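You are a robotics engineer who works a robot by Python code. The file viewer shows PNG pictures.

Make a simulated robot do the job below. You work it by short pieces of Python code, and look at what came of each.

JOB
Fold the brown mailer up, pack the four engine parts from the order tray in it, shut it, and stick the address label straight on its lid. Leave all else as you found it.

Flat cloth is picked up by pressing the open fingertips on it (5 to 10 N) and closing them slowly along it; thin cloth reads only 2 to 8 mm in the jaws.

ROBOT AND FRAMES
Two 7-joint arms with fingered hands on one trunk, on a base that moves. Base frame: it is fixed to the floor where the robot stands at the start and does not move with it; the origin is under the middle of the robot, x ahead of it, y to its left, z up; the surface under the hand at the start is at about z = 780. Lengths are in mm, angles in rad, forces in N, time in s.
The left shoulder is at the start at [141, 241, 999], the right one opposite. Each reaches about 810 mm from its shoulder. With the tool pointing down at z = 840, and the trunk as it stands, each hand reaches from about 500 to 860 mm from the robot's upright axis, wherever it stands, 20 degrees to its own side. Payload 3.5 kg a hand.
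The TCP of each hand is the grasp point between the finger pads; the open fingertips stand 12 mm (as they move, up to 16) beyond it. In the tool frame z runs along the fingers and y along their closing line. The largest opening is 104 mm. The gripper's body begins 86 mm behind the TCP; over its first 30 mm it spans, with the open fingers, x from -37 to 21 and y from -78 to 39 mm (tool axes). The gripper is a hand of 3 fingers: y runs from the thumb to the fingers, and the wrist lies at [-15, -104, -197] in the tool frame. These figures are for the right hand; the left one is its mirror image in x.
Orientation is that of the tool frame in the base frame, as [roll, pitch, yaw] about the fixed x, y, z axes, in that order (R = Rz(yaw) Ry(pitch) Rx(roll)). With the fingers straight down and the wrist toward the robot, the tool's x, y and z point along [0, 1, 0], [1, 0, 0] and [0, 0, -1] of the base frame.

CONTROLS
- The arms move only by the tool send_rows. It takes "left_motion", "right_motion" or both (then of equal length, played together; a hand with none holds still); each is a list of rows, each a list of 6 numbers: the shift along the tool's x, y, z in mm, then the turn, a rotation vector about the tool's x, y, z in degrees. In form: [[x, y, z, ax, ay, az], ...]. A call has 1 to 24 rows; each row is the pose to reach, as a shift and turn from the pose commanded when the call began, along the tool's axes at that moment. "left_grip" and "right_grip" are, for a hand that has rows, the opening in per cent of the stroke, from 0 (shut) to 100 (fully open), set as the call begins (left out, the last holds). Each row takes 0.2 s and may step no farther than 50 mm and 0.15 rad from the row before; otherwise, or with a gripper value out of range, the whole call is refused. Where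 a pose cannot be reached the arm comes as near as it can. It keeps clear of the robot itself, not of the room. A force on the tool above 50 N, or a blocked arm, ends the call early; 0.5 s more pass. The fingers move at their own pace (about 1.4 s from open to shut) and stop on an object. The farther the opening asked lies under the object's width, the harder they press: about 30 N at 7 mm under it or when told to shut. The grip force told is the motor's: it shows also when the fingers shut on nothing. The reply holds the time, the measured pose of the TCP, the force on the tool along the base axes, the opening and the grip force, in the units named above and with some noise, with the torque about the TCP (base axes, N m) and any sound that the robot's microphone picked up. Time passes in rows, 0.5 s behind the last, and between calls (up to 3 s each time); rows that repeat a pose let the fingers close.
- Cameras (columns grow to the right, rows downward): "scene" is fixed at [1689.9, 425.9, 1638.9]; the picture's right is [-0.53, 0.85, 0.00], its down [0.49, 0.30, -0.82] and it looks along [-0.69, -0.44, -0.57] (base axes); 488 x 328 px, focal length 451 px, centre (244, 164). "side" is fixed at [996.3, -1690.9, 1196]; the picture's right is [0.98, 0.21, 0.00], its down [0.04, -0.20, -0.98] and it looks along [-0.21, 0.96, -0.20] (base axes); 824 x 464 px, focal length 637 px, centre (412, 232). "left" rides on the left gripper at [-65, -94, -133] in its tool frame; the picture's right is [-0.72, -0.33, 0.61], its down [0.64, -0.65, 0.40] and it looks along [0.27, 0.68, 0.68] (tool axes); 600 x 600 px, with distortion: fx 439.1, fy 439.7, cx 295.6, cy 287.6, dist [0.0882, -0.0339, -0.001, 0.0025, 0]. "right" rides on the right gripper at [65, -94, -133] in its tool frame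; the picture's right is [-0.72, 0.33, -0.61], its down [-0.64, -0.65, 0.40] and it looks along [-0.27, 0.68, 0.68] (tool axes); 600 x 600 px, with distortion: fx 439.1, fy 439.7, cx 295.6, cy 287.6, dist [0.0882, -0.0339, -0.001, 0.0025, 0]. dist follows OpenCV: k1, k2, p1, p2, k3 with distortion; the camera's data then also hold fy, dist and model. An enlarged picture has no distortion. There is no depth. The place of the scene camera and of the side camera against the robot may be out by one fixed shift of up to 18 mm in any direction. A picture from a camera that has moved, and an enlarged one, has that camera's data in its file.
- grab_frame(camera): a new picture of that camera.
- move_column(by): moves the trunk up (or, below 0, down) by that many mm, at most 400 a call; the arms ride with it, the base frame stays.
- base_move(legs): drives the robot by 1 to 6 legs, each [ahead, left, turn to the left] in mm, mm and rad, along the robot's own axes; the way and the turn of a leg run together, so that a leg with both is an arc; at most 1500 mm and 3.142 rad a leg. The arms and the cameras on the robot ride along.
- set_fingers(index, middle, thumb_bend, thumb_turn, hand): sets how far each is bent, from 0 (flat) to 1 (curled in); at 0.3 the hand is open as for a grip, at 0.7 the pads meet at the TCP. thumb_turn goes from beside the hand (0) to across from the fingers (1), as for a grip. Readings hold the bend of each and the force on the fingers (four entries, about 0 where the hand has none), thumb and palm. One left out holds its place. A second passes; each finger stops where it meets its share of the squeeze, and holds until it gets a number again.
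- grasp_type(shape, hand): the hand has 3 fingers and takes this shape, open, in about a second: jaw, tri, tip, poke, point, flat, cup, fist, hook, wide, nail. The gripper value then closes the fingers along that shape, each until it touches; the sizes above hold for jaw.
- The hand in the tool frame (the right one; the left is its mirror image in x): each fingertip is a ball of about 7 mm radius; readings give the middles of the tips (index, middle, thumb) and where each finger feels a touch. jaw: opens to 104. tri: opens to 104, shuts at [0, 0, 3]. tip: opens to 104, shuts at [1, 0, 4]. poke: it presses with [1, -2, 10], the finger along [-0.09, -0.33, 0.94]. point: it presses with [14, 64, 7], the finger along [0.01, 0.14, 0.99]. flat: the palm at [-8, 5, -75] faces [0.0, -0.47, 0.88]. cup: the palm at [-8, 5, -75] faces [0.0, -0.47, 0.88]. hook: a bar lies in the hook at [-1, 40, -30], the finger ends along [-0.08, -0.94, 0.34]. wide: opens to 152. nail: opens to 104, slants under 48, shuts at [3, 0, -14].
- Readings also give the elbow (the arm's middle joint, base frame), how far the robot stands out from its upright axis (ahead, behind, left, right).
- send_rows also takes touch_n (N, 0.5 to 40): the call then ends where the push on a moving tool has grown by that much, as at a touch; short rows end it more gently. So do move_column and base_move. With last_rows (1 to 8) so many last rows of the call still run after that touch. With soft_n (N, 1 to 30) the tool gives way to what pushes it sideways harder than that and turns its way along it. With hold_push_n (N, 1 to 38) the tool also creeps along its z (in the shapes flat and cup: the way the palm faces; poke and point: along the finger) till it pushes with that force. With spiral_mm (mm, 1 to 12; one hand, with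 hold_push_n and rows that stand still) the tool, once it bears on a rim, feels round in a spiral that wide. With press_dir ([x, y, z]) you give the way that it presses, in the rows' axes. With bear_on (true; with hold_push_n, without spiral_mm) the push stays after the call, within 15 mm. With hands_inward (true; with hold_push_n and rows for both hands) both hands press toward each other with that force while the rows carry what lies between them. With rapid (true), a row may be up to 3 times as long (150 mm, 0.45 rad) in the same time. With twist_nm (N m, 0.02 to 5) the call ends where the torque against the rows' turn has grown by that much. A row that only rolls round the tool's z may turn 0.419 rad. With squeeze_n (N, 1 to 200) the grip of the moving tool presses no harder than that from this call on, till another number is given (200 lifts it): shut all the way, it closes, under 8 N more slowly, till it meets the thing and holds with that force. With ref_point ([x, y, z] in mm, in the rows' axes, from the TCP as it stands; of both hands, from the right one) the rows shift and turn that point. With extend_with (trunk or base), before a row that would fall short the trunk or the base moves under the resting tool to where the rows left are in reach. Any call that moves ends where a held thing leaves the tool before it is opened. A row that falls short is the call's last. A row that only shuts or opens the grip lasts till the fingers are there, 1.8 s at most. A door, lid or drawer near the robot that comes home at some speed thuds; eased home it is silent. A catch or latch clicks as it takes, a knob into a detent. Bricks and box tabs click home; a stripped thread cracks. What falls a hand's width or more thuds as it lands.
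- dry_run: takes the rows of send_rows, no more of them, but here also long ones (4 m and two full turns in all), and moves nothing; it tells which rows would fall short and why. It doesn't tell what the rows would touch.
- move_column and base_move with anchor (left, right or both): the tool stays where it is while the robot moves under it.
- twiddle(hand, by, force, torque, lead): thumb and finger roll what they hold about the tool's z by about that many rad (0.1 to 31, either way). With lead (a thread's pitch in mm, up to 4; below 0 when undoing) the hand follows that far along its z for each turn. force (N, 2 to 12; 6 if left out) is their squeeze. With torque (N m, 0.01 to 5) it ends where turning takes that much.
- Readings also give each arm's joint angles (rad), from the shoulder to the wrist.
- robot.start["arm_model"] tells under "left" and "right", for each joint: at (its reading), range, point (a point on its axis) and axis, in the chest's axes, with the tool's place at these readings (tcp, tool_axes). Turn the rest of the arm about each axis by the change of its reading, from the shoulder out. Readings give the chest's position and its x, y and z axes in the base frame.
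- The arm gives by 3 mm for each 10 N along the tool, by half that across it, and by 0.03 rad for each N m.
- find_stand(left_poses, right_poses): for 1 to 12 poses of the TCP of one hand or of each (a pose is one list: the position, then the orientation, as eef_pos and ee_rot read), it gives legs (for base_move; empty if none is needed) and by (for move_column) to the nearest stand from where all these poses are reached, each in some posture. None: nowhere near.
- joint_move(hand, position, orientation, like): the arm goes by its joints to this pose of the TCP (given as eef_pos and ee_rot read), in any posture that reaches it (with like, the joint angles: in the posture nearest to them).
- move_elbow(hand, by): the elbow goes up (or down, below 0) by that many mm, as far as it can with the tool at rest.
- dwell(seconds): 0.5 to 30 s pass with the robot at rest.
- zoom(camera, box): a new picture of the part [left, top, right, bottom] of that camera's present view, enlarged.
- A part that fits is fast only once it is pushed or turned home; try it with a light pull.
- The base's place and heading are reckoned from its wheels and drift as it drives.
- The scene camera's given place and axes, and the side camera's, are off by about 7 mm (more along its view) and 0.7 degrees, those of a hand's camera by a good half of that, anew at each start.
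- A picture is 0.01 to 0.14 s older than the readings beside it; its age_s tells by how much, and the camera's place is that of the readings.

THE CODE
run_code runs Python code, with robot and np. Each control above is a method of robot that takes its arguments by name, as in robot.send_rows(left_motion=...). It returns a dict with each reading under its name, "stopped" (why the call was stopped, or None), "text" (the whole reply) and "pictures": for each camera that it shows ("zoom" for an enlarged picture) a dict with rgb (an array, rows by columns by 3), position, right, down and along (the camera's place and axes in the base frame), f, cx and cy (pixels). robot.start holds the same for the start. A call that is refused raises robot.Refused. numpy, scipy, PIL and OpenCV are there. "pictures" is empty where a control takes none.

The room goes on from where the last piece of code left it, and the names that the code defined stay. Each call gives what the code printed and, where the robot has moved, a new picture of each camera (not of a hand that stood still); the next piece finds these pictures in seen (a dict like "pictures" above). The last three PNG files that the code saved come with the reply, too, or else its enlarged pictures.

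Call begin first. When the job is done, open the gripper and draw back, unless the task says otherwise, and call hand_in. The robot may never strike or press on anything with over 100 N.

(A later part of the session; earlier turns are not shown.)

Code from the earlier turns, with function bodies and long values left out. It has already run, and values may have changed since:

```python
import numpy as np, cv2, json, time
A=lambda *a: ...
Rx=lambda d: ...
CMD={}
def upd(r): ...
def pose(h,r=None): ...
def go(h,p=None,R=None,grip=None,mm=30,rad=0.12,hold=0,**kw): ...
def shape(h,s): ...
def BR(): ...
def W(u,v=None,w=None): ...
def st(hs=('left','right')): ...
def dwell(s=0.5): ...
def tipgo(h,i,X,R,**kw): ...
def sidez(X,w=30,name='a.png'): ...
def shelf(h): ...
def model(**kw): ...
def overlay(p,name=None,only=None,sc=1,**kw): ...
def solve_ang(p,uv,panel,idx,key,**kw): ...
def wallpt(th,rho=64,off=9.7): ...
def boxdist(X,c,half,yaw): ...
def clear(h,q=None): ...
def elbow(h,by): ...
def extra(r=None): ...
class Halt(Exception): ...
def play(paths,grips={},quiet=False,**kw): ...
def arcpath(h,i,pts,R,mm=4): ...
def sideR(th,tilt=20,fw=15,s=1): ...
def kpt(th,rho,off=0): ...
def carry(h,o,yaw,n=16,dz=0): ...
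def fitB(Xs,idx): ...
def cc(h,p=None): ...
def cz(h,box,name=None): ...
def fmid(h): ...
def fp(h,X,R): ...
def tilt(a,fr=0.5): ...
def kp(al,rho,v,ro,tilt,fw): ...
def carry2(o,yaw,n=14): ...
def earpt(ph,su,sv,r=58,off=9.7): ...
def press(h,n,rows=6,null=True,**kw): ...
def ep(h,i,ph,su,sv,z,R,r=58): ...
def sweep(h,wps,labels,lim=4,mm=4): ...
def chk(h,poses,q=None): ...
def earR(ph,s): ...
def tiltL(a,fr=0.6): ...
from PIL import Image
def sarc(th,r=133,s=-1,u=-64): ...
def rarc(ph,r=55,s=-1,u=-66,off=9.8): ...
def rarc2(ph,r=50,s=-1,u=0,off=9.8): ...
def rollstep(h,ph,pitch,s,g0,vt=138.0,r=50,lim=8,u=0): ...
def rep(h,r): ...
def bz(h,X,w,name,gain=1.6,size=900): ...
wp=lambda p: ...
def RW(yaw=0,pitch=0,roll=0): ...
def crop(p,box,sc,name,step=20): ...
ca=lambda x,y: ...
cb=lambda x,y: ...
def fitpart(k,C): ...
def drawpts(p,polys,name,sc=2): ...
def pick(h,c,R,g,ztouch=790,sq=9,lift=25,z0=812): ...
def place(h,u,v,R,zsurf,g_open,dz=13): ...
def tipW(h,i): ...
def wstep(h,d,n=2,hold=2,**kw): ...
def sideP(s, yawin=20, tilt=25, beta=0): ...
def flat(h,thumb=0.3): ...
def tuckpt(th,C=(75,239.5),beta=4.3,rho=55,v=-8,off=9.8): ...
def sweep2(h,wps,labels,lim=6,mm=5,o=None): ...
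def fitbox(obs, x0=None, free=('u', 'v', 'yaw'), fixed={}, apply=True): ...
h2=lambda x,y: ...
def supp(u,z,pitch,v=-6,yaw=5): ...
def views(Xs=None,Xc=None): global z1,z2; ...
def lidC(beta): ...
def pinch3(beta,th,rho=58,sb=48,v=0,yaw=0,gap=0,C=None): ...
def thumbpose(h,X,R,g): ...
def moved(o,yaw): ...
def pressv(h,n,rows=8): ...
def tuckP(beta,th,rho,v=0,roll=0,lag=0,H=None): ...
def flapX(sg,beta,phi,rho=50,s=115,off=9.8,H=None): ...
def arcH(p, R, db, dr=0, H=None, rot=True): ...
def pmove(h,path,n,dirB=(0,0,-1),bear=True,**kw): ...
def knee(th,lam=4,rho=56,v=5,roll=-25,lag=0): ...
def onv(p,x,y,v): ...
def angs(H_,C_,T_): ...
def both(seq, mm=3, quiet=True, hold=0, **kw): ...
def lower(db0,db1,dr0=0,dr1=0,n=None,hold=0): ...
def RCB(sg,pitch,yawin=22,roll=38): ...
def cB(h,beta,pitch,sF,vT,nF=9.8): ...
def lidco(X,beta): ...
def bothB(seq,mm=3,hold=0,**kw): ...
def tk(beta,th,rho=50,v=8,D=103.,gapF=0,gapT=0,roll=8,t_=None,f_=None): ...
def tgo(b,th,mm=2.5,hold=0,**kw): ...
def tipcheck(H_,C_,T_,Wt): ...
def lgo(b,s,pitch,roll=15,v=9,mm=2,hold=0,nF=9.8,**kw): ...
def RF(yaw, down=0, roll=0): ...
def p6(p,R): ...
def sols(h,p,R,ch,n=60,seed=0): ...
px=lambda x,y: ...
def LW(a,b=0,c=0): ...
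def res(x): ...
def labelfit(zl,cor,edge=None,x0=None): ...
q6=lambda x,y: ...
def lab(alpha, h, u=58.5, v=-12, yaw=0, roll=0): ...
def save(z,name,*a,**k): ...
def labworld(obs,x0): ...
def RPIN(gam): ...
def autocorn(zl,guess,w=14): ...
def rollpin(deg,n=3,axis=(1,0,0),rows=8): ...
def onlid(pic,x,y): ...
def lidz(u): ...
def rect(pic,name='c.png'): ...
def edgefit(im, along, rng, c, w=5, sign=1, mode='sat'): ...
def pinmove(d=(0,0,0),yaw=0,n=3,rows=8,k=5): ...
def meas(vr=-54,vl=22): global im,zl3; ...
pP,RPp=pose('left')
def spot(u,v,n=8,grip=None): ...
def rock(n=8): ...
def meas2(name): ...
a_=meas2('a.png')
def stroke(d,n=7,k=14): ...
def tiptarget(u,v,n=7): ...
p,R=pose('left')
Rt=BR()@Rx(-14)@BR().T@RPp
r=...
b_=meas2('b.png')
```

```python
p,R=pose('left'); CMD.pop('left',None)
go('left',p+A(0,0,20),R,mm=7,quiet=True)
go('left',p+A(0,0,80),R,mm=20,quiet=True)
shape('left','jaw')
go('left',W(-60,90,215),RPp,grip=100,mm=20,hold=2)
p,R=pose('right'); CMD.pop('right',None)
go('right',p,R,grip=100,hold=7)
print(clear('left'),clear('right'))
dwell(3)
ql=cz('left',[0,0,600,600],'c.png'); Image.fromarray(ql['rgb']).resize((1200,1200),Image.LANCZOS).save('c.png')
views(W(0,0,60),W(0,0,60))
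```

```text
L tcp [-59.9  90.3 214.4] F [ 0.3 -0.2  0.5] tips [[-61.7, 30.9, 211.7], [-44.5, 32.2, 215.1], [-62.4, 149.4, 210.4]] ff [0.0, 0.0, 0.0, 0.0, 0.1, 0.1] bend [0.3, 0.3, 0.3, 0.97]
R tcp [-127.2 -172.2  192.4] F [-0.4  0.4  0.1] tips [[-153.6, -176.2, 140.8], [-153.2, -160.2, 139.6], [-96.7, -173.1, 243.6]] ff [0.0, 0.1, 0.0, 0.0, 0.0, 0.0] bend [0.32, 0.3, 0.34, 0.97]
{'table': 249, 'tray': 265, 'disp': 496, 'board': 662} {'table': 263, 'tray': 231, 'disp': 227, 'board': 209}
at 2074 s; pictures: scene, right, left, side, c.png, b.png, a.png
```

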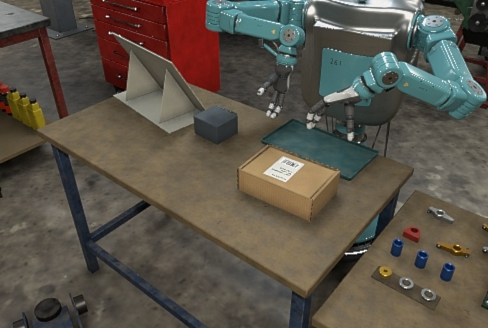

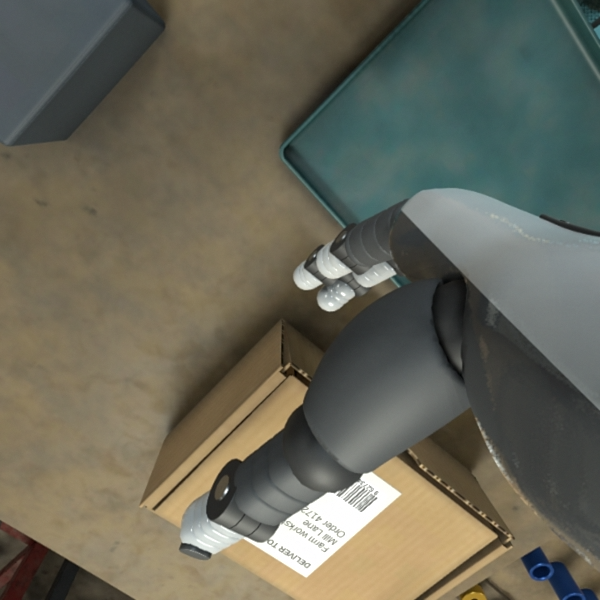

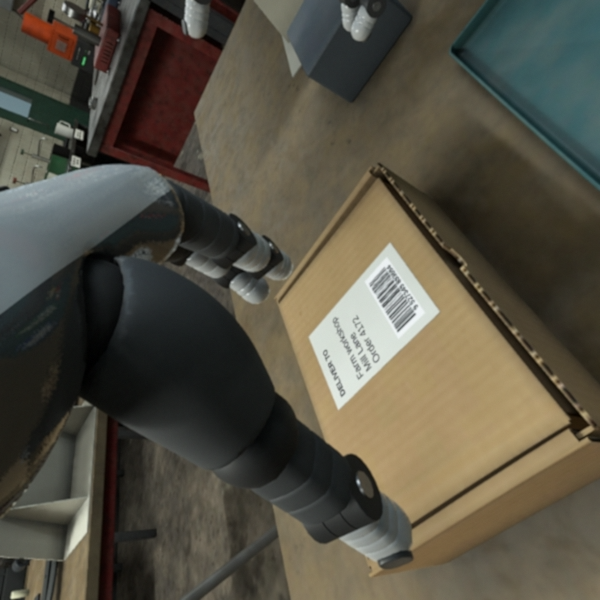

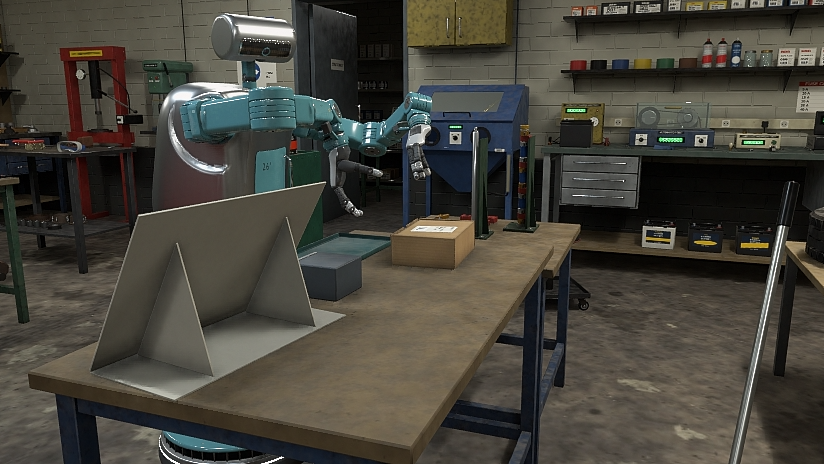

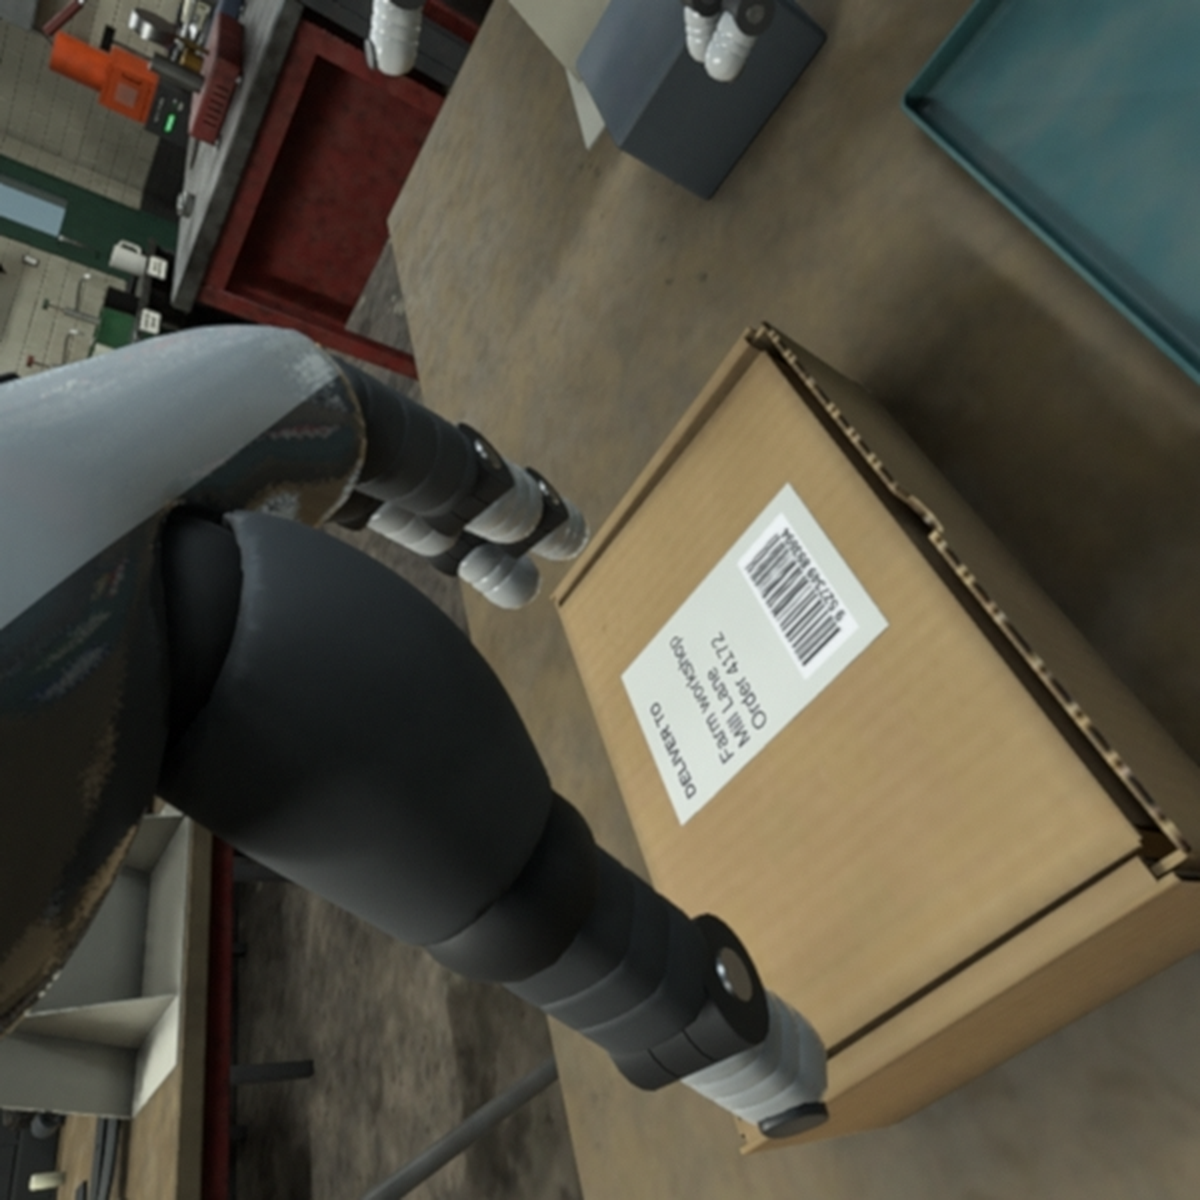

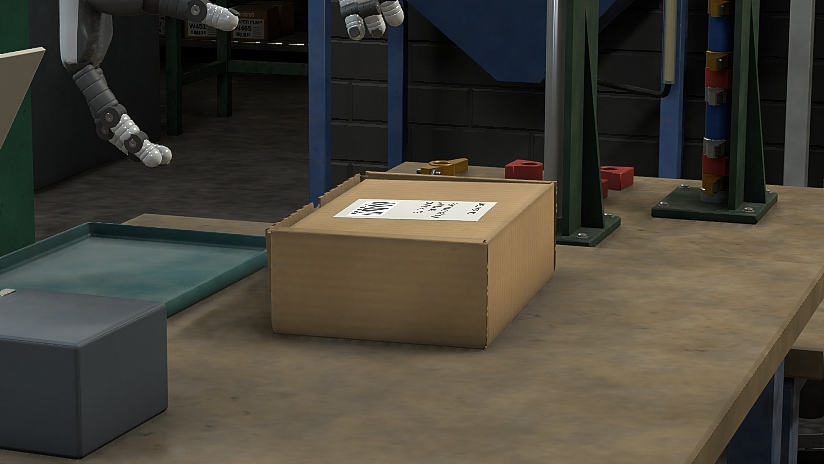

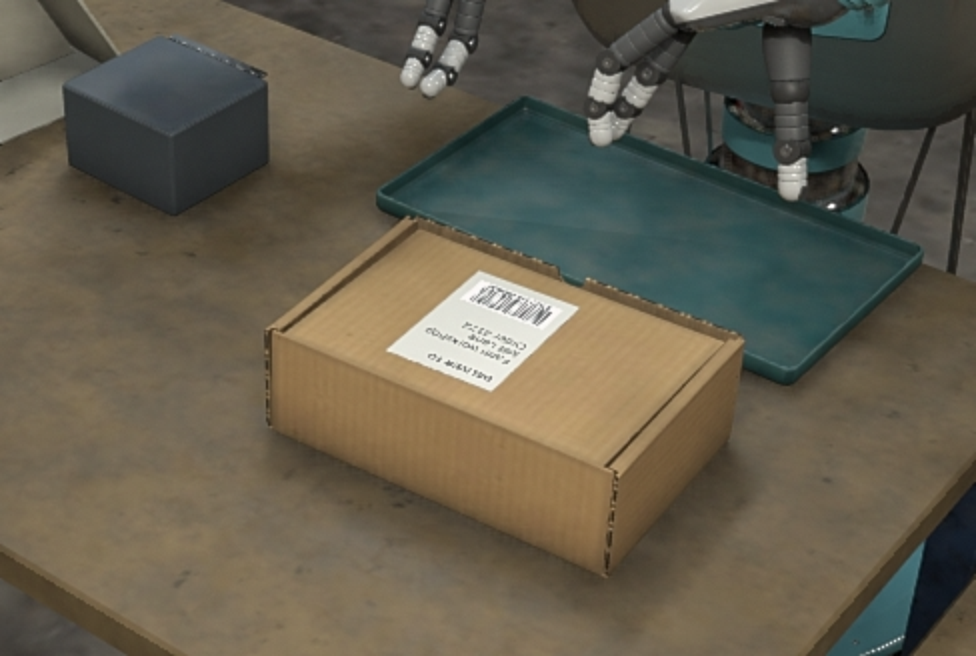

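```python
p,R=pose('right'); CMD.pop('right',None)
go('right',p+A(0,0,40),R,mm=15,hold=1)
r=upd(robot.base_move(legs=[[-140,0,0]])); CMD.clear(); print(r['stopped'])
dwell(10)
s0=robot.start['pictures']
s1=robot.grab_frame(camera='scene')['pictures']['scene']['rgb']; s2=robot.grab_frame(camera='side')['pictures']['side']['rgb']
Image.fromarray(np.vstack([s0['scene']['rgb'],s1])).resize((976,1312),Image.LANCZOS).save('a.png')
Image.fromarray(np.vstack([s0['side']['rgb'],s2])).save('b.png')
z2=sidez(W(0,0,60),70,'c.png')
st()
```

```text
R tcp [-128.1 -171.6  231.5] F [-0.3 -0.9 -0.6] tips [[-154.5, -175.6, 179.9], [-154.0, -159.6, 178.7], [-97.6, -172.5, 282.7]] ff [0.0, 0.0, 0.0, 0.1, 0.0, 0.0] bend [0.31, 0.3, 0.34, 0.97]
None
L tcp [-210.8   76.6  215.6] F [ 0.5 -0.1 -0.1] tips [[-212.9, 17.2, 213.0], [-195.7, 18.5, 216.5], [-213.2, 135.7, 211.4]] ff [0.0, 0.0, 0.1, 0.1, 0.1, 0.0] bend [0.3, 0.3, 0.3, 0.97]
R tcp [-278.4 -185.9  229.9] F [-1.1 -0.5 -1.1] tips [[-304.8, -189.9, 178.3], [-304.3, -173.8, 177.1], [-247.9, -186.8, 281.1]] ff [0.0, 0.0, 0.1, 0.0, 0.0, 0.0] bend [0.31, 0.3, 0.34, 0.97]
at 2091 s; pictures: scene, right, left, side, a.png, b.png, c.png
```

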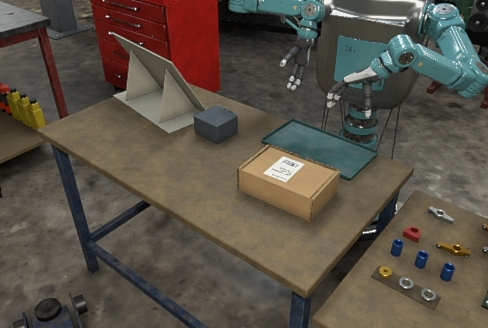

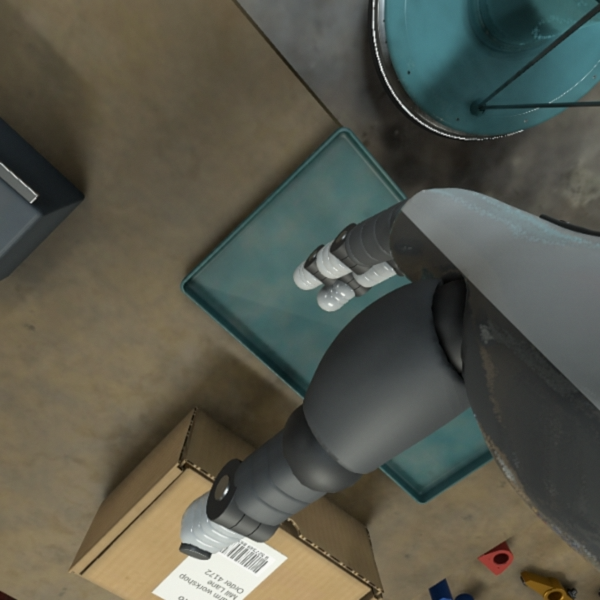

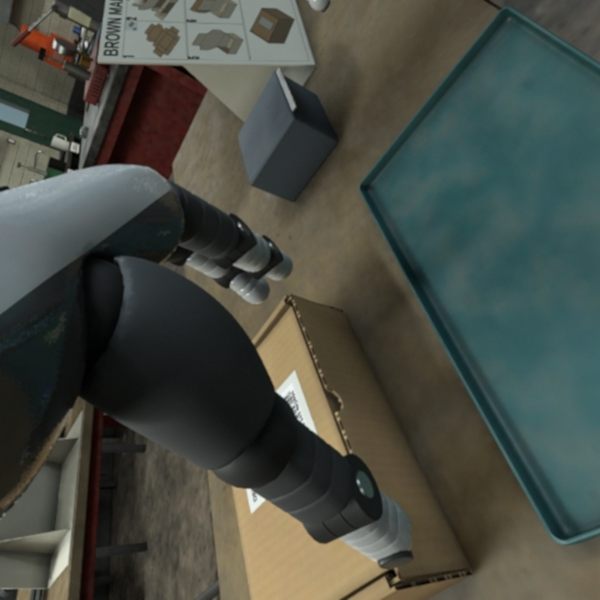

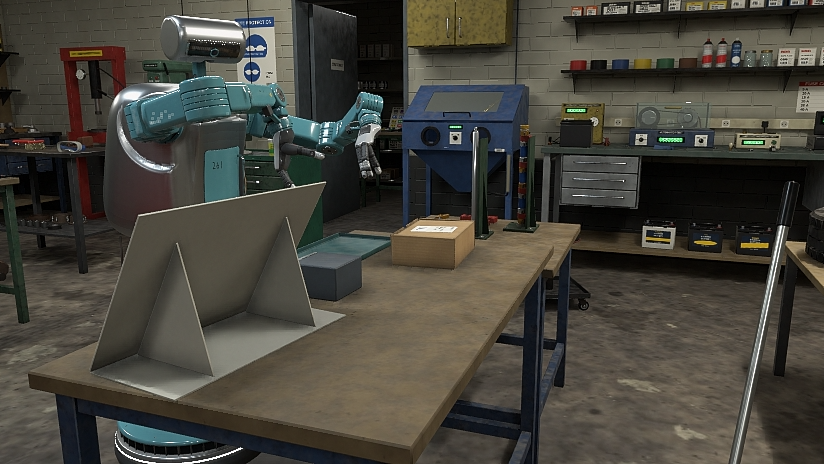

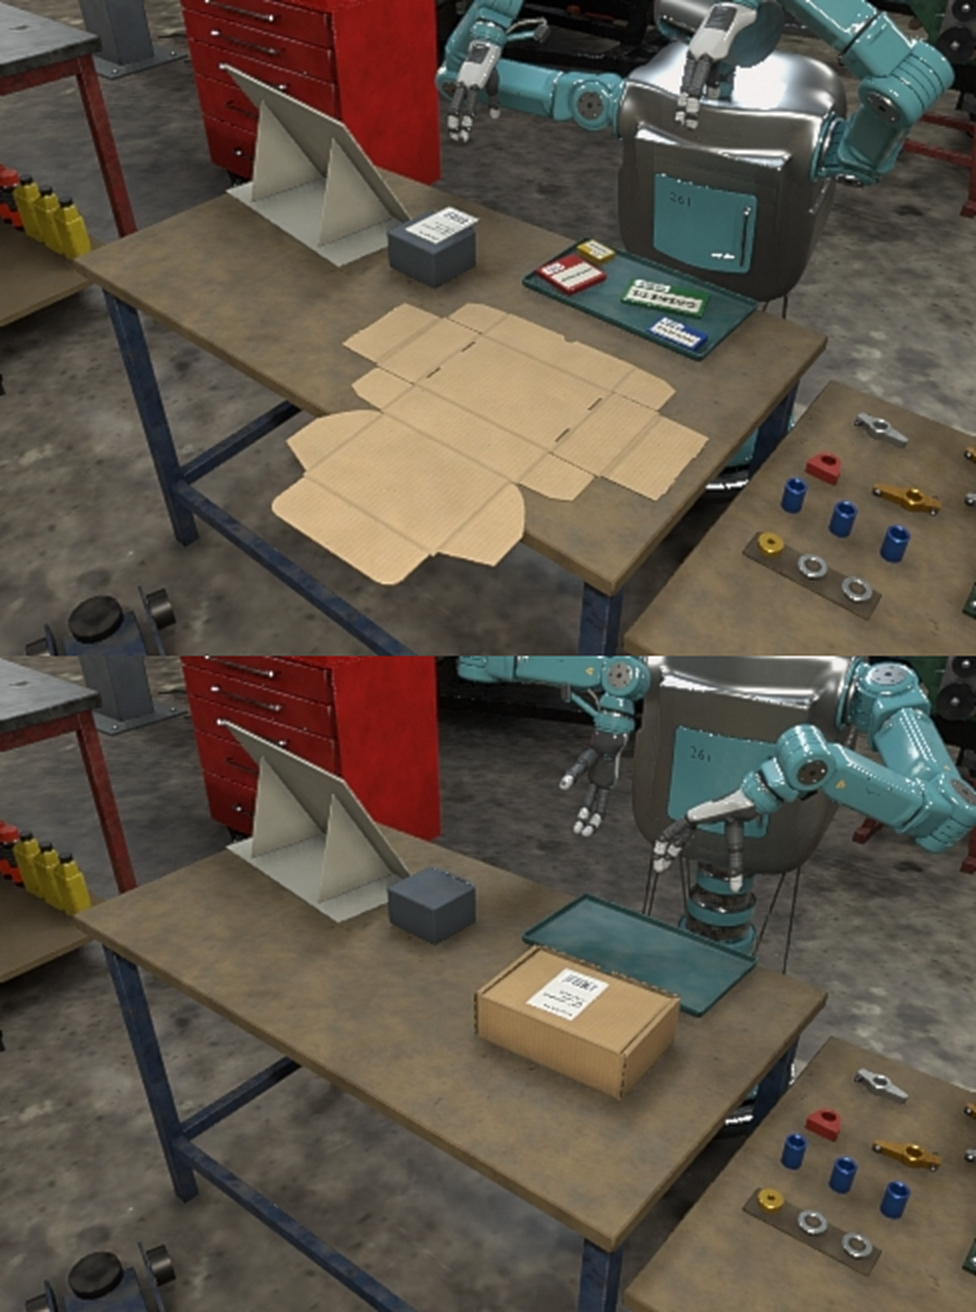

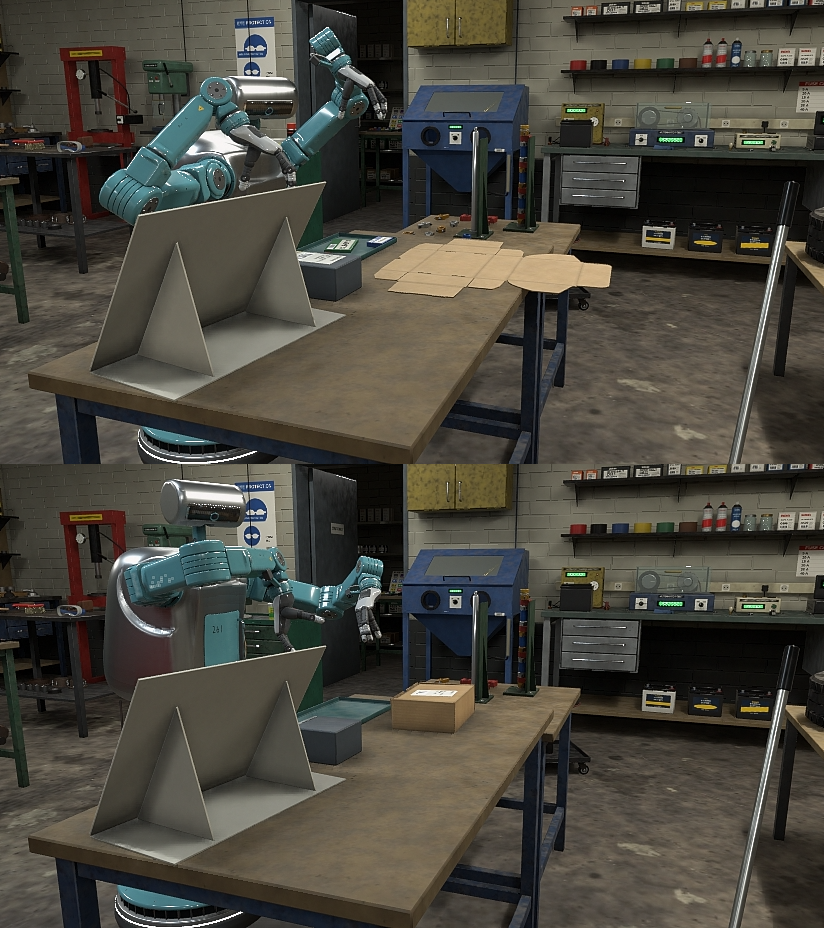

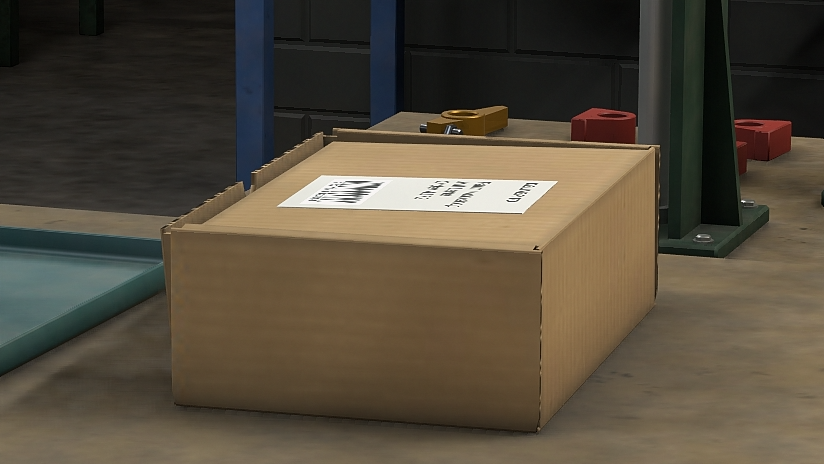

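Request:
hand_in()

```text
Handed in.
```

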